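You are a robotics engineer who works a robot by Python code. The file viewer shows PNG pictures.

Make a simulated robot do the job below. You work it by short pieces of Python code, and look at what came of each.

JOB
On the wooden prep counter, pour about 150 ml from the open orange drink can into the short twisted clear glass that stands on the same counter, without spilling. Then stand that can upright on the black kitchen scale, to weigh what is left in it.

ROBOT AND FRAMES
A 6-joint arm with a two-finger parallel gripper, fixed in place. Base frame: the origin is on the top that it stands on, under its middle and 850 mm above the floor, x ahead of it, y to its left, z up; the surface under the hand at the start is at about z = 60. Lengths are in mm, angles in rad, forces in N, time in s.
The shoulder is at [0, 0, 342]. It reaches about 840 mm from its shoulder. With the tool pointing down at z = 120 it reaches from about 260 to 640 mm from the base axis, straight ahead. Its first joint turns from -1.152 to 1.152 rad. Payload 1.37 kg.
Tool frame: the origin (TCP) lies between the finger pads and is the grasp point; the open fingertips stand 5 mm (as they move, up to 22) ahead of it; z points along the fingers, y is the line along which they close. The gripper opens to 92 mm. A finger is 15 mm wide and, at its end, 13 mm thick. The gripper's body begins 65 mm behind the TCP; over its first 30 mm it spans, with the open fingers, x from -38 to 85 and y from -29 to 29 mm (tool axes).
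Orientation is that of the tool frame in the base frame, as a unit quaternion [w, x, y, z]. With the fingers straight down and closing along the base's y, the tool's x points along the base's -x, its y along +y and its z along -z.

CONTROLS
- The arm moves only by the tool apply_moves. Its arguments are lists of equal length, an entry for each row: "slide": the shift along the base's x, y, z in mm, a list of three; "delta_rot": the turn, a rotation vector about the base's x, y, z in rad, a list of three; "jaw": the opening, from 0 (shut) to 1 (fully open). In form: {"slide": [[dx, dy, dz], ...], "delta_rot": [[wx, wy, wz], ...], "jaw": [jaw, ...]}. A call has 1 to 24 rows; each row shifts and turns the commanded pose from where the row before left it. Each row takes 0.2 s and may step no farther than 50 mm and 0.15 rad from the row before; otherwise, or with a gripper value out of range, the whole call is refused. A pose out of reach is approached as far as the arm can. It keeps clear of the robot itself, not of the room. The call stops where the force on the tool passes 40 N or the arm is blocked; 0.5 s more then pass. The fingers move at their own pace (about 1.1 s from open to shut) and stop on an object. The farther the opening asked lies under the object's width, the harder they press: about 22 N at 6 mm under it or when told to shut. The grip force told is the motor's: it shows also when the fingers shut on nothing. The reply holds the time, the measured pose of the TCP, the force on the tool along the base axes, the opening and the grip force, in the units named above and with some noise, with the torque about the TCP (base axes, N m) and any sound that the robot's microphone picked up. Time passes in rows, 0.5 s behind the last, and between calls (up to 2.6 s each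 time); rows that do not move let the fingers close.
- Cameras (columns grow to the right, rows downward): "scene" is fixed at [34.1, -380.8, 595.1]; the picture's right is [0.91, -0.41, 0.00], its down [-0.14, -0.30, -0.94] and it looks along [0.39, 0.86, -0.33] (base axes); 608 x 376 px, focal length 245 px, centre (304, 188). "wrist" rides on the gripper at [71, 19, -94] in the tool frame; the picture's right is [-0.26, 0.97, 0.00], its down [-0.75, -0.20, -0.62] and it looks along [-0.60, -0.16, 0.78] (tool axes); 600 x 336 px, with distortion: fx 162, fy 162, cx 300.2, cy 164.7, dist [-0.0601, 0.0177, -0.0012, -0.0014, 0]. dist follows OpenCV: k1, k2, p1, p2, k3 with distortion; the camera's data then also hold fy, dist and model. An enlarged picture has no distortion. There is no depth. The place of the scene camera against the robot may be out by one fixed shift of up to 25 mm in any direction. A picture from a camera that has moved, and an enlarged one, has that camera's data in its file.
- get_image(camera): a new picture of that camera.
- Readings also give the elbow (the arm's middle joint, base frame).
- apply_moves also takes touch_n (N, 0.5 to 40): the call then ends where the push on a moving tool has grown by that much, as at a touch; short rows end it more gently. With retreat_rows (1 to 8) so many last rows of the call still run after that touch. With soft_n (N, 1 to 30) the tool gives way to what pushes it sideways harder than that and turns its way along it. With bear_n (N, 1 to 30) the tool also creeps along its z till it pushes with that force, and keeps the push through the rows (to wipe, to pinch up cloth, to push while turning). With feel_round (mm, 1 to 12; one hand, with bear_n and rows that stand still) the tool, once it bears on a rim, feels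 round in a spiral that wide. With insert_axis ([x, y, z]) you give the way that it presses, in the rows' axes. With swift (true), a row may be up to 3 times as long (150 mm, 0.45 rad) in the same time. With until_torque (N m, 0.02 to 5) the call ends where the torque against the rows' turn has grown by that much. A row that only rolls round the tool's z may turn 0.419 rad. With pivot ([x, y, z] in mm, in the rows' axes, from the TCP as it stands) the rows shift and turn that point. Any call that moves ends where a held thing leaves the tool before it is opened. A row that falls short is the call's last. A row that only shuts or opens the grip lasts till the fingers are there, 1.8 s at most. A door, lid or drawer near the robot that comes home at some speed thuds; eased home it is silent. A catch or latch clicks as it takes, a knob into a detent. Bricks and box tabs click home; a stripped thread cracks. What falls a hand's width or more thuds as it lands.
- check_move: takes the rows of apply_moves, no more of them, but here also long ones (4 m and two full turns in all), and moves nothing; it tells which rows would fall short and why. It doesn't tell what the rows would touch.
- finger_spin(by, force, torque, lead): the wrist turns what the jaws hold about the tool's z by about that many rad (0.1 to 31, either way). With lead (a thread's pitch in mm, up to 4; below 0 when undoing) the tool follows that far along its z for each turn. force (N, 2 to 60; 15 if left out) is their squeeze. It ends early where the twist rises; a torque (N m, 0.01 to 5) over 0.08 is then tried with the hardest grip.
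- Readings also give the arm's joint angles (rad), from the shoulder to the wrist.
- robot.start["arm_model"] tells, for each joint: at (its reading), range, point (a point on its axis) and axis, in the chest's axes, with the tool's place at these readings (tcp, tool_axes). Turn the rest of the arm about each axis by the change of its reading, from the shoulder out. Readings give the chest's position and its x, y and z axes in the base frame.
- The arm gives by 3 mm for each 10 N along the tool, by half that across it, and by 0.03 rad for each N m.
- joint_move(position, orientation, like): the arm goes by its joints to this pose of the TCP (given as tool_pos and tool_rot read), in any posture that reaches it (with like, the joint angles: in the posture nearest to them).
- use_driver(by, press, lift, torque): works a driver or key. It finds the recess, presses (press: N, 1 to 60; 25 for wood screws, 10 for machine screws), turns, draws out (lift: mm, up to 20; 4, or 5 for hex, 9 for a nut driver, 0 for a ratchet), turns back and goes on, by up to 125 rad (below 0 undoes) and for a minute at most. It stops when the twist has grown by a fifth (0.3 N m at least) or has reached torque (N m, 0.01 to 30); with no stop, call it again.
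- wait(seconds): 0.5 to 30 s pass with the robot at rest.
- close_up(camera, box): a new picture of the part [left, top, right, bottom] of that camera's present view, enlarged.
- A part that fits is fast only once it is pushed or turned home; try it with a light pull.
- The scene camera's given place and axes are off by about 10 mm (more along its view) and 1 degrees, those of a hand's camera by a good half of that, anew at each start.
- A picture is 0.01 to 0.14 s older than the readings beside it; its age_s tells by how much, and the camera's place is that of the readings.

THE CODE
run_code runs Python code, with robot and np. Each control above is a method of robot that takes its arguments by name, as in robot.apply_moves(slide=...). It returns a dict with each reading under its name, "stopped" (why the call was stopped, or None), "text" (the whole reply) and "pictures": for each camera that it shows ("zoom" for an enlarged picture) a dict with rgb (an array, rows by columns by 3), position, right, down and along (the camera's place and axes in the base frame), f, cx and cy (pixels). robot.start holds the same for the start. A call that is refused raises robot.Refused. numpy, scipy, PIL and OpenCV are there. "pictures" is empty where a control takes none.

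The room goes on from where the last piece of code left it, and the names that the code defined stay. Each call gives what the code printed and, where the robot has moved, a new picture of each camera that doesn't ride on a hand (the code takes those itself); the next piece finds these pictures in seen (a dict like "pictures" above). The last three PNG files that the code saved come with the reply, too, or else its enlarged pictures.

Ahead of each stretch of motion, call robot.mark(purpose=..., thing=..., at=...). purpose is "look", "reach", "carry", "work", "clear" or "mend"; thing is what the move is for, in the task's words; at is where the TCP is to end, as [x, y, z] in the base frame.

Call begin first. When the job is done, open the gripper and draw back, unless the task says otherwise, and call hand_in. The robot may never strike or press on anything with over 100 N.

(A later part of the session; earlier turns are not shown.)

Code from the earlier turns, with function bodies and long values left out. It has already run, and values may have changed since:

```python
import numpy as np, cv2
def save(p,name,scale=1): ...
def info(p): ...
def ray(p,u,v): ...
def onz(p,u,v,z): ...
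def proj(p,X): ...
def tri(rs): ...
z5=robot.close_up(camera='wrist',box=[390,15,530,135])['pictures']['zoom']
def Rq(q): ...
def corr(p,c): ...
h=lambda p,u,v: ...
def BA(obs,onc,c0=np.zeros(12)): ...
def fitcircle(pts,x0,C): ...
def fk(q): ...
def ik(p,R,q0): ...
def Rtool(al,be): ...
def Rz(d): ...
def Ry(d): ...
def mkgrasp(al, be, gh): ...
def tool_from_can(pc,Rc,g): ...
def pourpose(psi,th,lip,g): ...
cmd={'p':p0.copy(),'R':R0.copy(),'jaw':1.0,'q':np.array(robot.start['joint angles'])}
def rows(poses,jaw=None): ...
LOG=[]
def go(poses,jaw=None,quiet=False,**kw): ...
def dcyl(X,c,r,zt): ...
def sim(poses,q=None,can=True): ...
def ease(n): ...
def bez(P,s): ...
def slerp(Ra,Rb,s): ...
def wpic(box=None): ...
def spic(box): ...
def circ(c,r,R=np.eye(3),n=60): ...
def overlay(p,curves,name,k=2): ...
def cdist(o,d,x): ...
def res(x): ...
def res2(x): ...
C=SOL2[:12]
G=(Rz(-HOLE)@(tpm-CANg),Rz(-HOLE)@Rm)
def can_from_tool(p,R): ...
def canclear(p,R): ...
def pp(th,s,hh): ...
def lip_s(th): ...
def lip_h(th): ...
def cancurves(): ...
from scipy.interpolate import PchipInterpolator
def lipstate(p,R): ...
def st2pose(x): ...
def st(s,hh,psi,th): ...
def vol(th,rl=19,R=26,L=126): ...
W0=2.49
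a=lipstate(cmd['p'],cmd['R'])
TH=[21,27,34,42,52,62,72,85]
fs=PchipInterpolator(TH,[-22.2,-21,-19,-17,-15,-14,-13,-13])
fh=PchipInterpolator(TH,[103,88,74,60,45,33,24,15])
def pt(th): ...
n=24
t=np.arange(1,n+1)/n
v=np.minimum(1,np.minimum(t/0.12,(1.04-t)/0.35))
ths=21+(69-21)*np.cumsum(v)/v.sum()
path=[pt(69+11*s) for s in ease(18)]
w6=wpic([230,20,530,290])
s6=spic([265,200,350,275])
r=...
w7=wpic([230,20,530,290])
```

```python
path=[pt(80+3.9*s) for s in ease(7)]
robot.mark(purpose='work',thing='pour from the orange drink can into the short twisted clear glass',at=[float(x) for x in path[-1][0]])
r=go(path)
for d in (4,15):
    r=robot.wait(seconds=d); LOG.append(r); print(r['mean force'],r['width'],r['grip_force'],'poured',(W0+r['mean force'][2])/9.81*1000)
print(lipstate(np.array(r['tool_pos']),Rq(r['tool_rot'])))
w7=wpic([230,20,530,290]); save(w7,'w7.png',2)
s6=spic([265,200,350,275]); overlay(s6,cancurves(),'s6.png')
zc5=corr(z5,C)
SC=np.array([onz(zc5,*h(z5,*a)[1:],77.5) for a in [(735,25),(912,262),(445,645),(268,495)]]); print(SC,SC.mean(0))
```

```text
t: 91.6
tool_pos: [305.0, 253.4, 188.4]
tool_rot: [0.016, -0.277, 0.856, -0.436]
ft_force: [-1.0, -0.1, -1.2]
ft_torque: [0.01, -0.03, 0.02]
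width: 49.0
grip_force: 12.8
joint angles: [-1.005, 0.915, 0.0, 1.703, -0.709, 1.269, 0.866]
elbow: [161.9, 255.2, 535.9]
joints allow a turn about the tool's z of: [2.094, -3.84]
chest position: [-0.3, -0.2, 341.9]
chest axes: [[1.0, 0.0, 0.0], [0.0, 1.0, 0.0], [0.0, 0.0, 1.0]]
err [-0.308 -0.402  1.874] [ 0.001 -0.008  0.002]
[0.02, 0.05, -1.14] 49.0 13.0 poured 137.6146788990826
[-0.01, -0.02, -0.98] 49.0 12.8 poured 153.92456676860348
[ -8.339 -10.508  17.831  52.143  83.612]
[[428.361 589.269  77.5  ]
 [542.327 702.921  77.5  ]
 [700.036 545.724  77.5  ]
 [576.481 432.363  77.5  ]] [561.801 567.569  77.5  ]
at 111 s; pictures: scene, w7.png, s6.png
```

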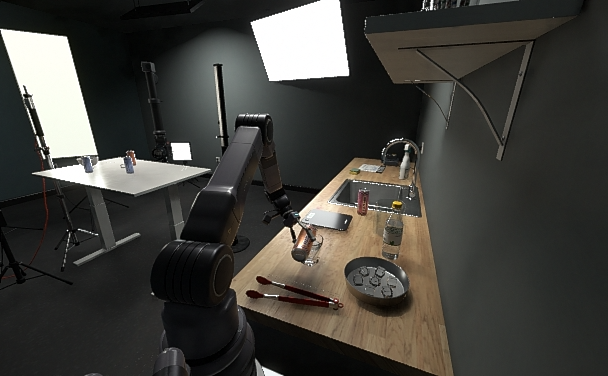

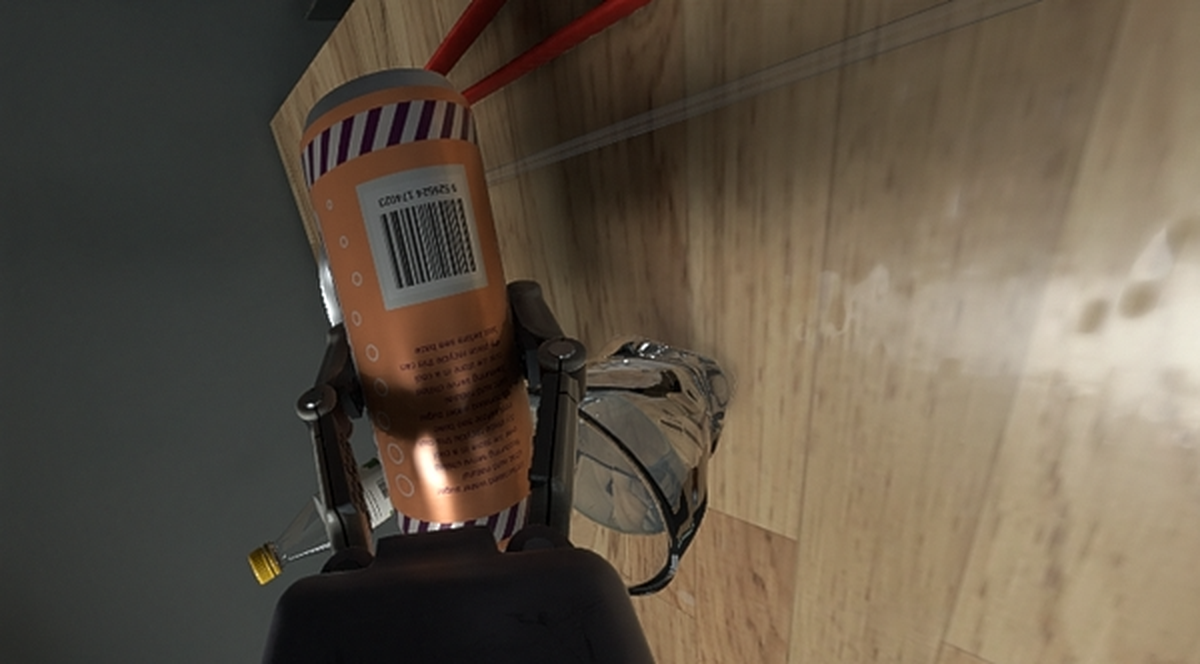

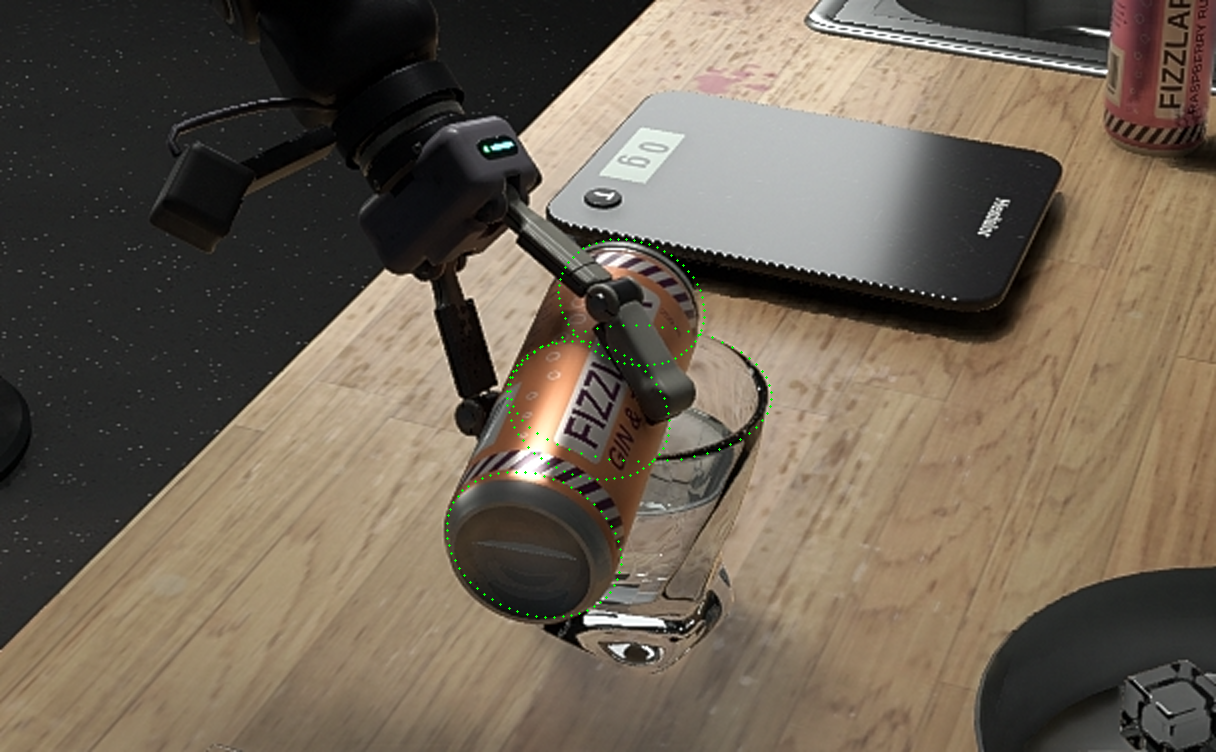

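```python
PL=np.array([556.,555.,77.5]); PSP=79
ph,Rh=tool_from_can(PL+[0,0,10],Rz(PSP),G)
a=lipstate(cmd['p'],cmd['R']); e=lipstate(ph,Rh); print(a,e)
from scipy.interpolate import CubicSpline
K=[0,4,7,10,13,17,21,24]
Wp=np.array([a,st(-14,36,52,67),st(-14,78,52,46),st(-2,140,53,25),st(50,168,58,8),st(190,142,68,0),np.array([e[0]-18,e[1]-22,e[2]+22,77,0]),e])
cs=CubicSpline(K,Wp,bc_type='clamped')
X=[cs(k) for k in range(1,25)]
for x in X[16:]: x[4]=0
path=[st2pose(x) for x in X]
sim(path+[tool_from_can(PL,Rz(PSP),G)],can=False); print([round(canclear(*x)) for x in path])
rw=rows(path); print(np.linalg.norm(rw['slide'],axis=1).round(),np.linalg.norm(rw['delta_rot'],axis=1))
print(robot.check_move(**rw)['text'])
```

```text
[ -8.004 -10.244  15.645  52.     83.9  ] [209.37  266.541  67.5    79.      0.   ]
[305. 253. 186.] [-1.    0.91  1.71 -0.71  1.25  0.88] 0.0 gl 22 fL  z 91 fL
[304. 252. 186.] [-1.    0.88  1.75 -0.74  1.19  0.94] 0.0 gl 22 fL  z 91 fL
[303. 251. 187.] [-1.01  0.85  1.82 -0.78  1.11  1.04] 0.0 gl 21 fL  z 92 fL
[303. 251. 188.] [-1.01  0.81  1.89 -0.84  1.02  1.16] 0.0 gl 19 fL  z 94 fL
[303. 251. 191.] [-1.01  0.77  1.96 -0.92  0.94  1.31] 0.0 gl 18 fL  z 99 fL
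[304. 252. 197.] [-1.02  0.72  2.02 -1.02  0.87  1.47] 0.0 gl 20 fL  z 106 fL
[306. 254. 207.] [-1.02  0.68  2.08 -1.14  0.82  1.65] 0.0 gl 27 fL  z 118 fL
[308. 258. 220.] [-1.03  0.63  2.13 -1.26  0.79  1.82] 0.0 gl 41 fL  z 133 fL
[313. 264. 235.] [-1.03  0.59  2.17 -1.39  0.77  1.98] 0.0 gl 58 fL  z 151 fL
[321. 273. 249.] [-1.03  0.56  2.19 -1.52  0.76  2.14] 0.0 gl 74 fL  z 167 fL
[334. 285. 258.] [-1.02  0.56  2.19 -1.67  0.76  2.3 ] 0.0 gl 86 fL  z 179 fL
[348. 303. 264.] [-1.    0.57  2.17 -1.81  0.77  2.44] 0.0 gl 94 fL  z 178 cam
[360. 327. 265.] [-1.    0.61  2.12 -1.92  0.77  2.54] 0.0 gl 97 fL  z 173 cam
[370. 360. 262.] [-1.01  0.66  2.03 -1.98  0.77  2.59] 0.0 gl 98 cam  z 166 cam
[380. 397. 255.] [-1.03  0.73  1.93 -2.01  0.76  2.6 ] 0.0 gl 95 fR  z 157 cam
[393. 434. 246.] [-1.03  0.81  1.8  -2.02  0.73  2.57] 0.0 gl 95 cam  z 146 cam
[413. 466. 235.] [-1.02  0.89  1.65 -2.04  0.67  2.53] 0.0 gl 97 cam  z 133 cam
[443. 490. 222.] [-0.98  0.98  1.49 -2.05  0.6   2.45] 0.0 gl 97 cam  z 121 cam
[478. 508. 208.] [-0.94  1.07  1.31 -2.04  0.51  2.37] 0.0 gl 99 cam  z 107 cam
[511. 522. 195.] [-0.89  1.17  1.12 -1.98  0.42  2.24] 0.0 gl 107 wr  z 94 cam
[537. 533. 182.] [-0.86  1.27  0.93 -1.85  0.34  2.05] 0.0 gl 104 wr  z 81 cam
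[551. 544. 171.] [-0.85  1.36  0.77 -1.64  0.3   1.82] 0.0 gl 103 wr  z 70 cam
[556. 552. 163.] [-0.85  1.42  0.65 -1.47  0.29  1.63] 0.0 gl 103 wr  z 62 cam
[556. 555. 160.] [-0.86  1.44  0.61 -1.4   0.3   1.56] 0.0 gl 104 wr  z 59 cam
[556. 555. 150.] [-0.86  1.47  0.58 -1.41  0.29  1.57] 0.0 gl 97 wr  z 49 cam
[11, 13, 16, 19, 24, 28, 33, 35, 31, 22, 31, 40, 39, 37, 34, 59, 94, 128, 161, 191, 216, 233, 242, 245]
[ 1.  1.  1.  2.  3.  6. 10. 14. 17. 18. 20. 23. 28. 34. 39. 40. 40. 40.
 41. 39. 31. 21. 12.  4.] [0.024 0.065 0.094 0.112 0.119 0.123 0.125 0.125 0.123 0.12  0.115 0.105
 0.091 0.073 0.059 0.052 0.048 0.046 0.043 0.038 0.03  0.02  0.011 0.003]
every row is in reach
at 111 s; pictures: scene
```

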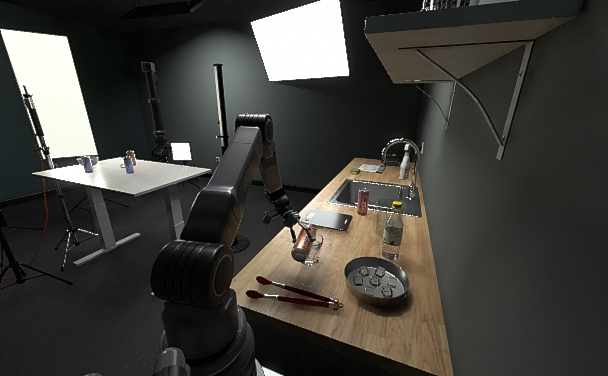

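```python
pf,Rf=tool_from_can(PL,Rz(PSP),G)
robot.mark(purpose='carry',thing='orange drink can onto the black kitchen scale',at=[float(x) for x in pf])
r=go(path)
print(can_from_tool(np.array(r['tool_pos']),Rq(r['tool_rot'])))
w8=wpic([170,0,470,260]); overlay(w8,cancurves()[:3]+[circ(PL,26)],'w8.png')
s8=spic([275,175,385,272]); overlay(s8,cancurves()+[circ(PL,26)],'s8.png')
```

```text
t: 115.9
tool_pos: [554.5, 554.3, 162.3]
tool_rot: [0.488, -0.221, 0.834, 0.13]
ft_force: [0.3, -0.1, -1.1]
ft_torque: [-0.01, 0.02, 0.0]
width: 49.0
grip_force: 13.1
joint angles: [-0.857, 1.435, 0.0, 0.621, -1.405, 0.298, 1.569]
elbow: [234.2, 268.8, 360.9]
joints allow a turn about the tool's z of: [1.396, -4.538]
chest position: [-0.3, -0.2, 341.9]
chest axes: [[1.0, 0.0, 0.0], [0.0, 1.0, 0.0], [0.0, 0.0, 1.0]]
err [-1.61  -0.611  2.2  ] [-0.002  0.006 -0.002]
(array([553.955, 554.228,  89.702]), array([[ 0.193, -0.981,  0.006],
       [ 0.981,  0.193,  0.002],
       [-0.003,  0.005,  1.   ]]))
at 116 s; pictures: scene, w8.png, s8.png
```

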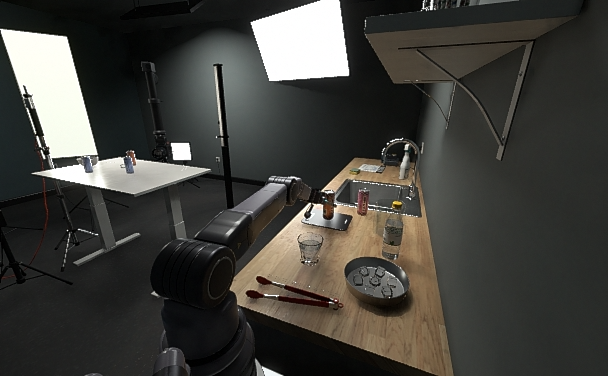

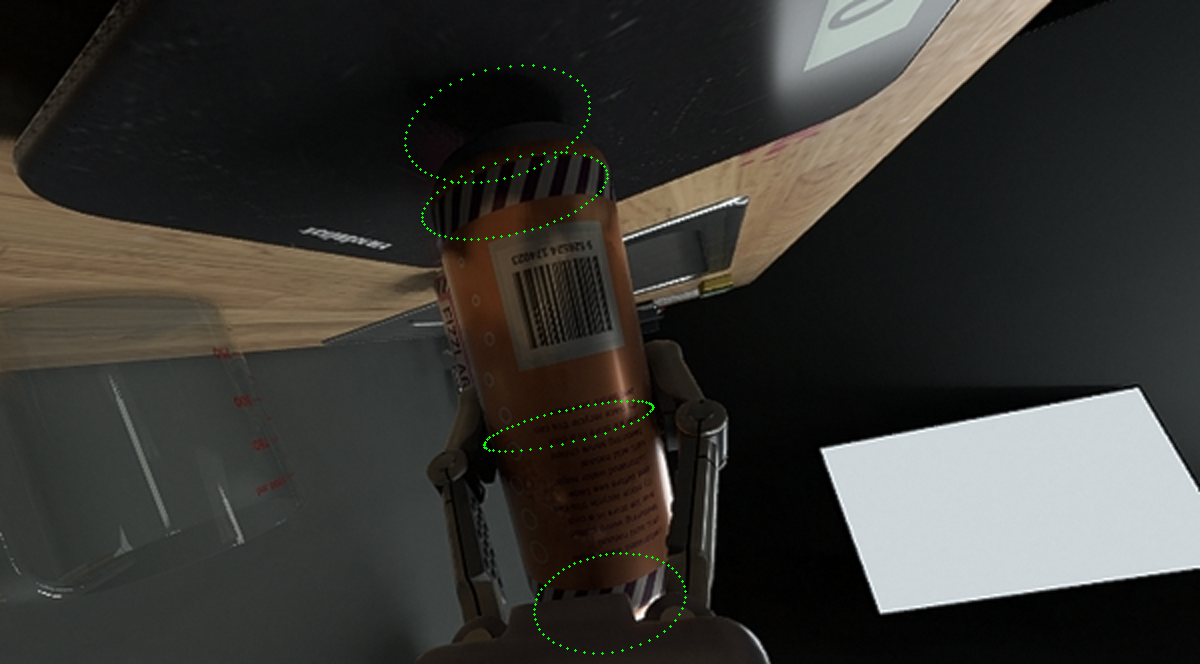

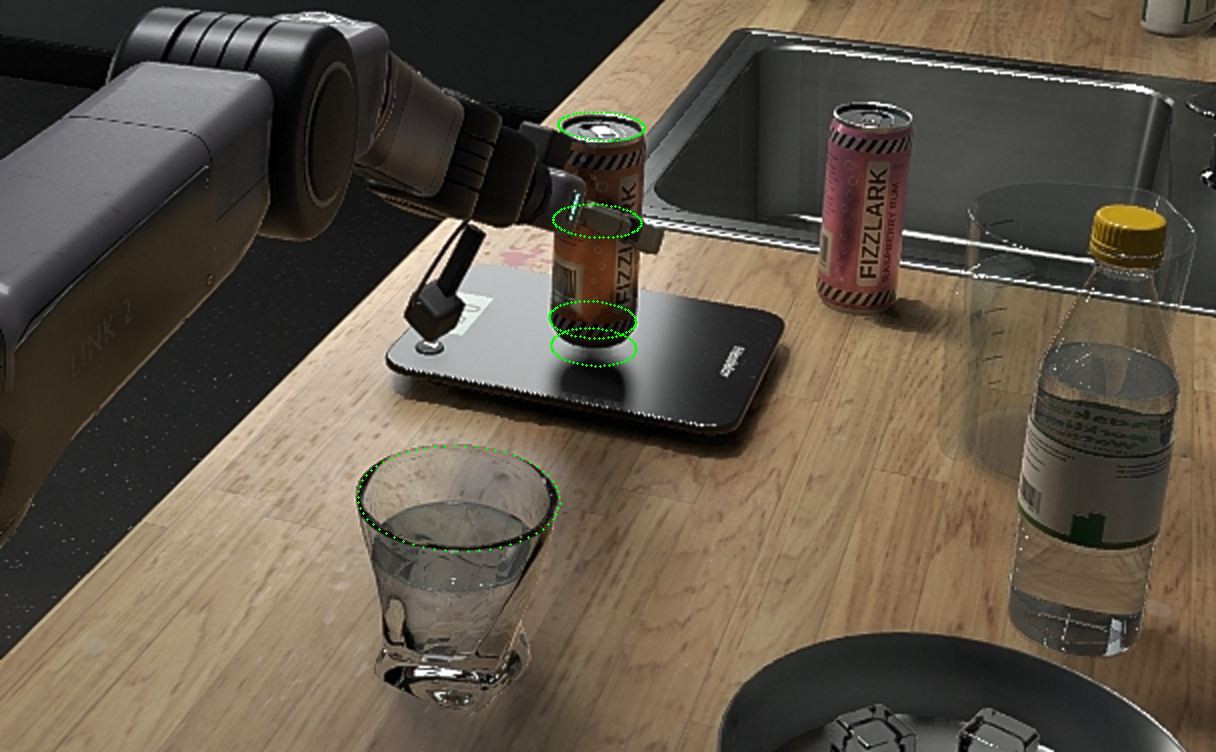

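```python
dz=np.cumsum([3,3.5,2,1]+[0.6]*13)
path=[(ph-[0,0,d],Rh) for d in dz]
r=go(path,touch_n=2.2)
print(can_from_tool(np.array(r['tool_pos']),Rq(r['tool_rot'])))
w9=wpic([170,0,470,260]); save(w9,'w9.png',2)
s9=spic([295,185,365,235]); save(s9,'s9.png',2)
```

```text
t: 118.3
tool_pos: [554.8, 555.5, 150.1]
tool_rot: [0.489, -0.221, 0.834, 0.13]
ft_force: [0.4, 0.0, 0.2]
ft_torque: [0.0, 0.03, 0.02]
width: 49.0
grip_force: 12.8
joint angles: [-0.857, 1.464, 0.0, 0.592, -1.412, 0.298, 1.576]
elbow: [235.5, 272.0, 349.8]
joints allow a turn about the tool's z of: [1.396, -4.538]
chest position: [-0.3, -0.2, 341.9]
chest axes: [[1.0, 0.0, 0.0], [0.0, 1.0, 0.0], [0.0, 0.0, 1.0]]
stopped in row 9: the force on the tool changed by as much as was asked; the commanded pose now lies on the row's line, as far along as the tool got
err [-1.31   0.589  7.3  ] [-0.002  0.004 -0.002]
STOPPED stopped in row 9: the force on the tool changed by as much as was asked; the commanded pose now lies on the row's line, as far along as the tool got
(array([554.376, 555.461,  77.501]), array([[ 0.193, -0.981,  0.004],
       [ 0.981,  0.193,  0.002],
       [-0.003,  0.004,  1.   ]]))
at 118 s; pictures: scene, w9.png, s9.png
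```

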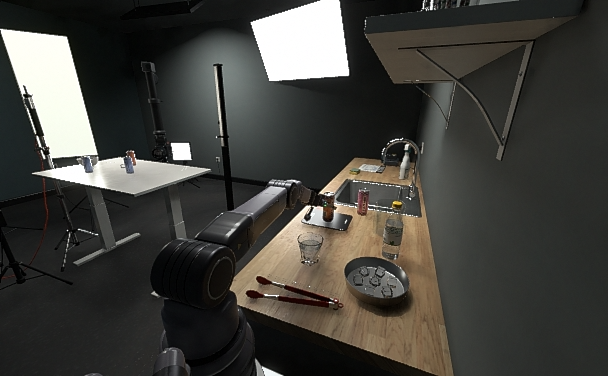

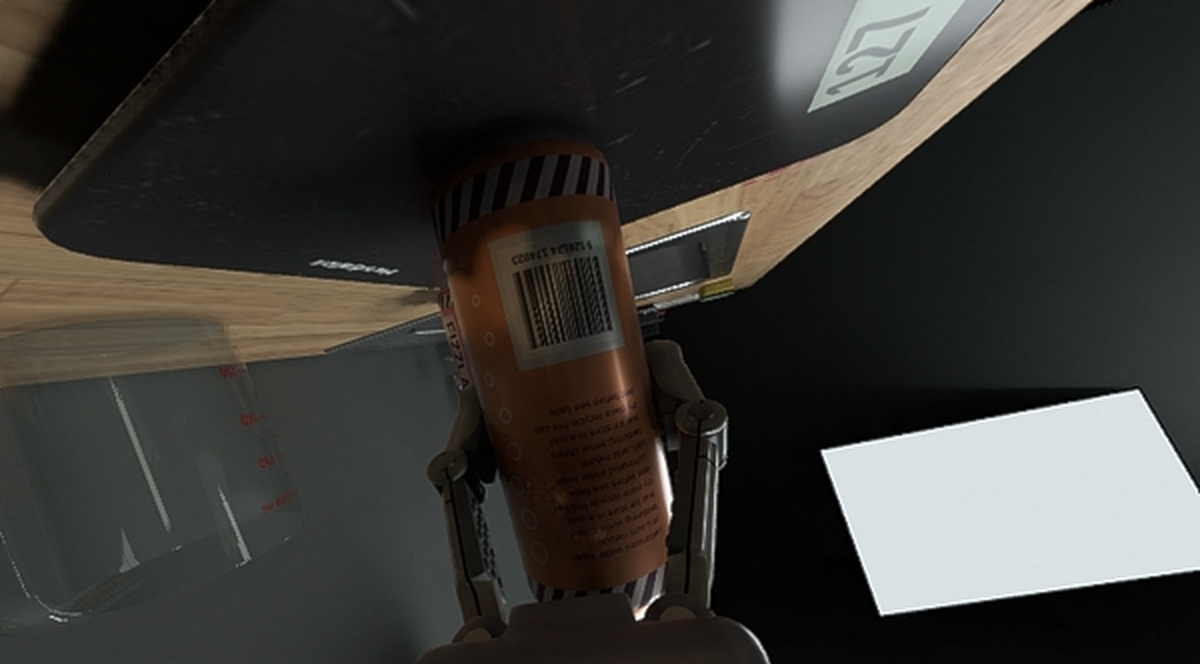

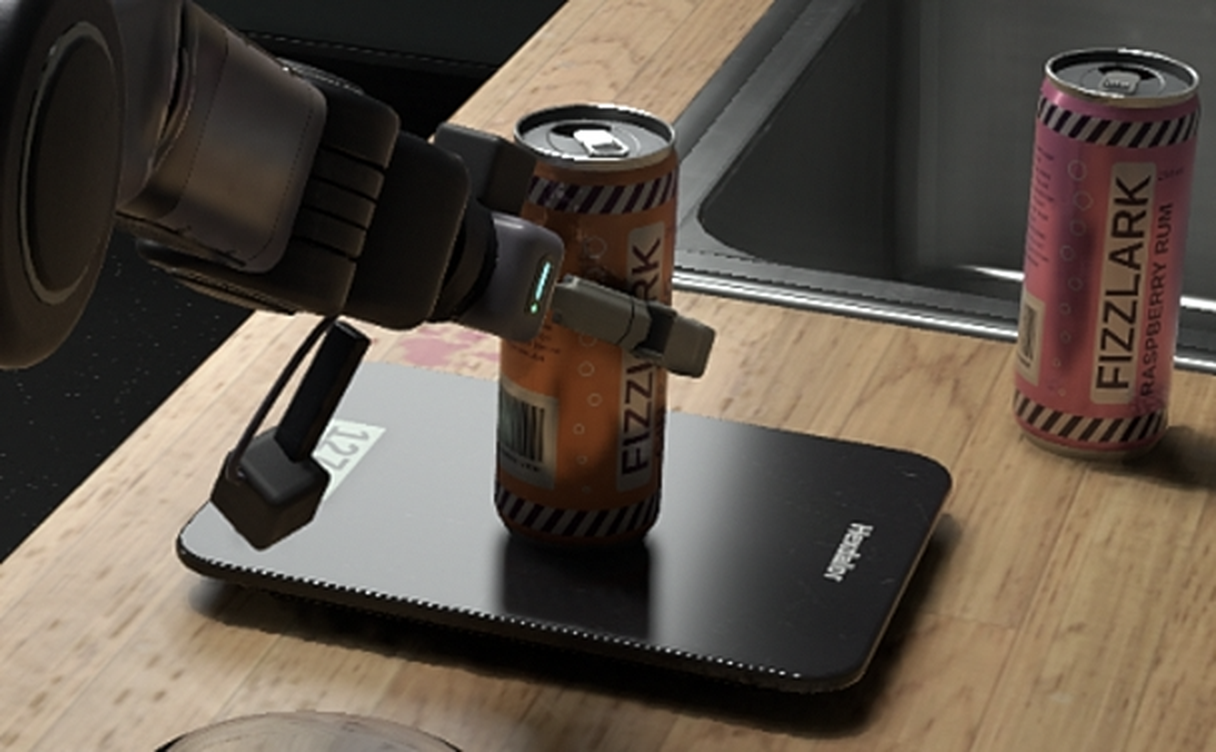

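```python
pa,Ra=cmd['p'].copy(),cmd['R'].copy()
pe=pa-Rz(33)@[105,0,0]+[0,0,105]
path=[(pa,Ra)]*2+[(bez([pa,pa-90*Ra[:,2],pe],s),Ra) for s in ease(11)]
sim(path,can=False)
jw=[0.68,0.9]+[1.0]*11
t=robot.check_move(**rows(path,jw))['text']; print(t)
if 'every row is in reach' in t:
    robot.mark(purpose='clear',thing='orange drink can on the black kitchen scale',at=[float(x) for x in pe])
    r=go(path,jaw=jw)
    s9=spic([295,185,365,235]); save(s9,'s9.png',2)
    s10=spic([270,170,430,290]); save(s10,'s10.png',2)
    s11=spic([282,228,340,268]); save(s11,'s11.png',2)
```

```text
[555. 556. 150.] [-0.86  1.47  0.58 -1.39  0.3   1.56] 0.0 gl 98 wr  z 50 cam
[555. 556. 150.] [-0.86  1.47  0.58 -1.39  0.3   1.56] 0.0 gl 98 wr  z 50 cam
[552. 554. 152.] [-0.86  1.44  0.64 -1.49  0.3   1.65] 0.0 gl 97 wr  z 52 cam
[543. 549. 158.] [-0.86  1.38  0.76 -1.69  0.3   1.87] 0.0 gl 96 wr  z 57 cam
[532. 542. 167.] [-0.87  1.31  0.9  -1.88  0.32  2.08] 0.0 gl 95 wr  z 66 cam
[518. 534. 178.] [-0.88  1.24  1.04 -2.03  0.35  2.24] 0.0 gl 97 wr  z 78 cam
[505. 526. 191.] [-0.89  1.17  1.15 -2.12  0.38  2.35] 0.0 gl 102 wr  z 91 cam
[493. 518. 206.] [-0.9   1.1   1.25 -2.18  0.4   2.41] 0.0 gl 97 cam  z 105 cam
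[483. 511. 220.] [-0.9   1.05  1.32 -2.2   0.42  2.44] 0.0 gl 95 cam  z 119 cam
[476. 506. 233.] [-0.91  1.    1.38 -2.21  0.43  2.45] 0.0 gl 96 cam  z 133 cam
[471. 502. 245.] [-0.91  0.96  1.41 -2.2   0.43  2.45] 0.0 gl 99 cam  z 144 cam
[468. 499. 252.] [-0.91  0.94  1.43 -2.2   0.43  2.44] 0.0 gl 102 cam  z 152 cam
[467. 498. 255.] [-0.91  0.93  1.44 -2.19  0.43  2.44] 0.0 gl 103 cam  z 155 cam
every row is in reach
t: 121.6
tool_pos: [466.6, 497.1, 255.0]
tool_rot: [0.491, -0.22, 0.832, 0.131]
ft_force: [0.0, -0.1, 0.5]
ft_torque: [0.04, -0.03, 0.01]
width: 91.7
grip_force: 0.0
joint angles: [-0.913, 0.93, 0.0, 1.449, -2.213, 0.431, 2.459]
elbow: [188.0, 242.6, 534.0]
joints allow a turn about the tool's z of: [0.524, -5.411]
chest position: [-0.3, -0.2, 341.9]
chest axes: [[1.0, 0.0, 0.0], [0.0, 1.0, 0.0], [0.0, 0.0, 1.0]]
err [-0.14  -1.213 -0.1  ] [ 0.004 -0.005 -0.   ]
at 122 s; pictures: scene, s9.png, s10.png, s11.png
```

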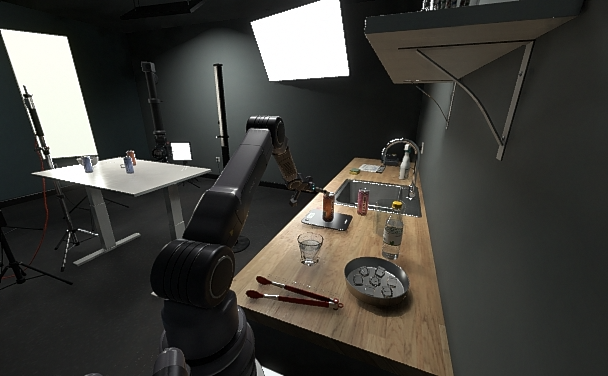

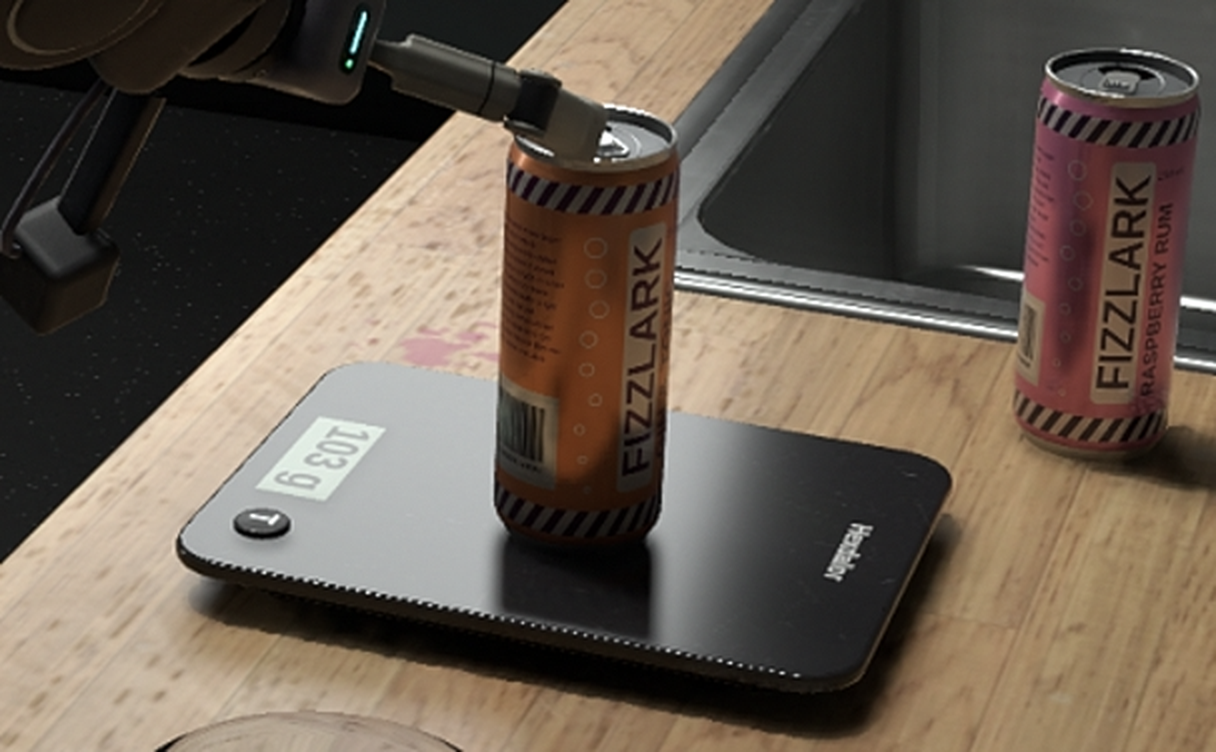

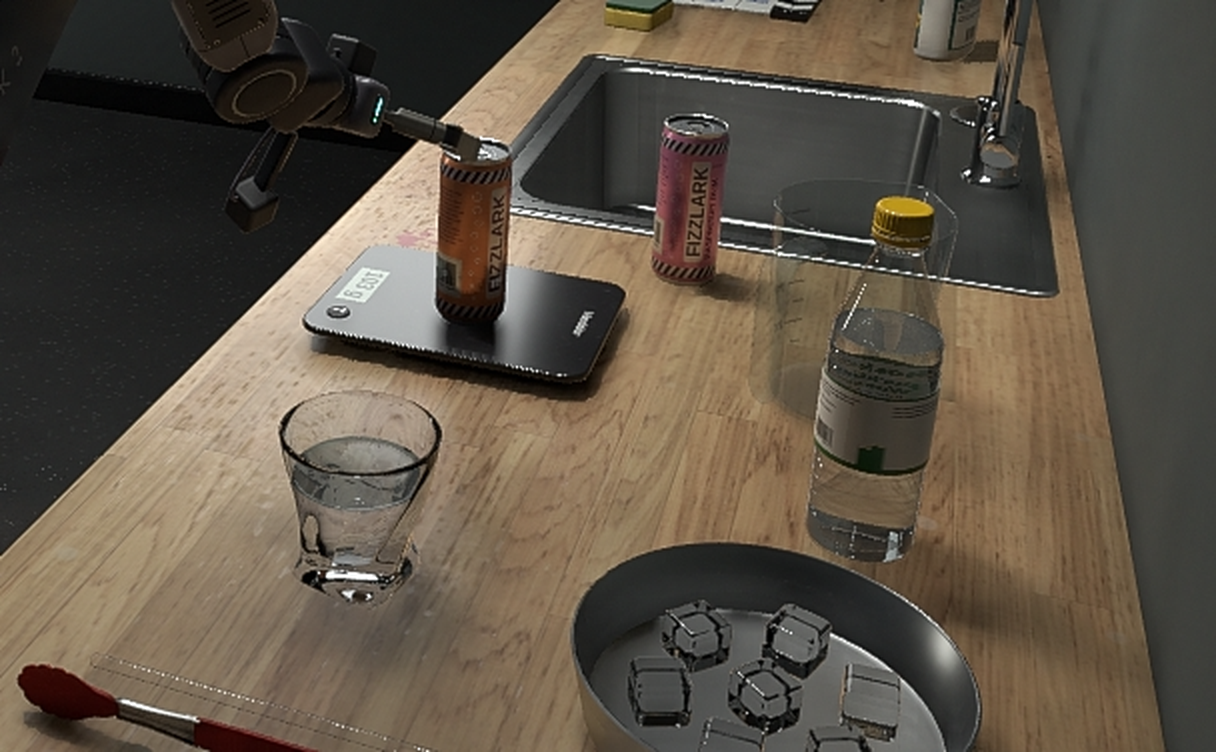

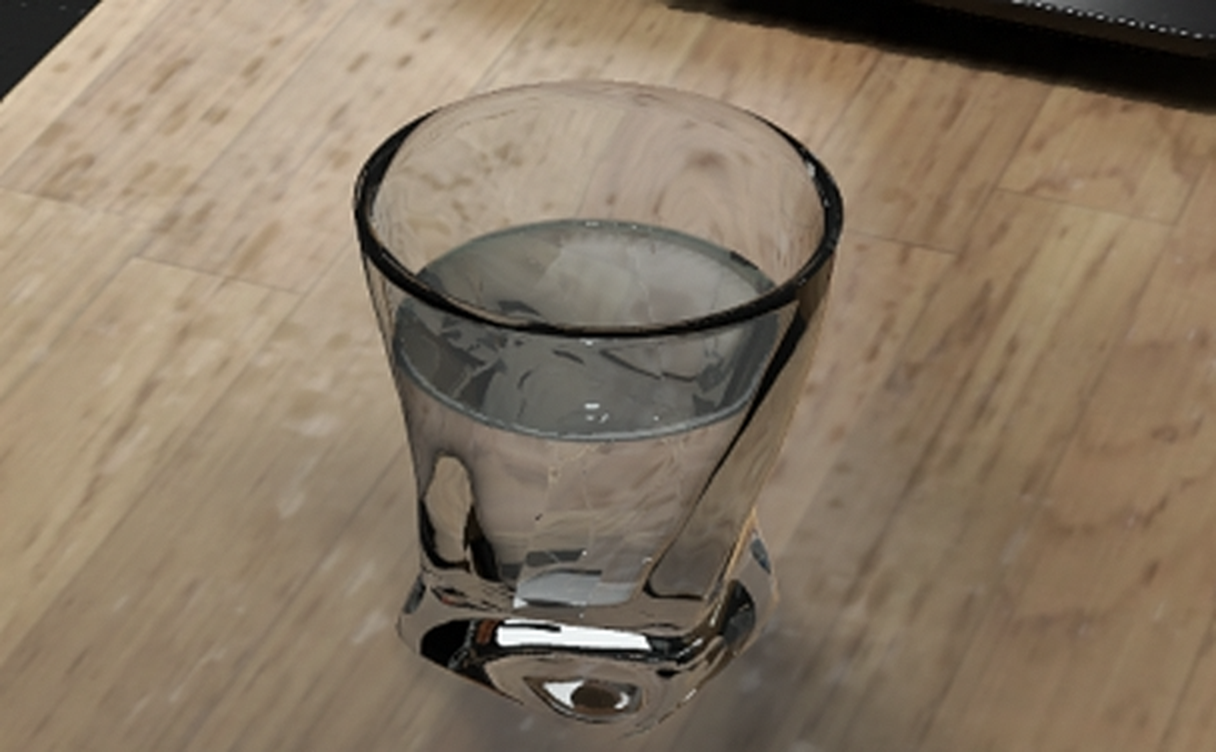

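Request:
hand_in()

```text
Handed in.
```

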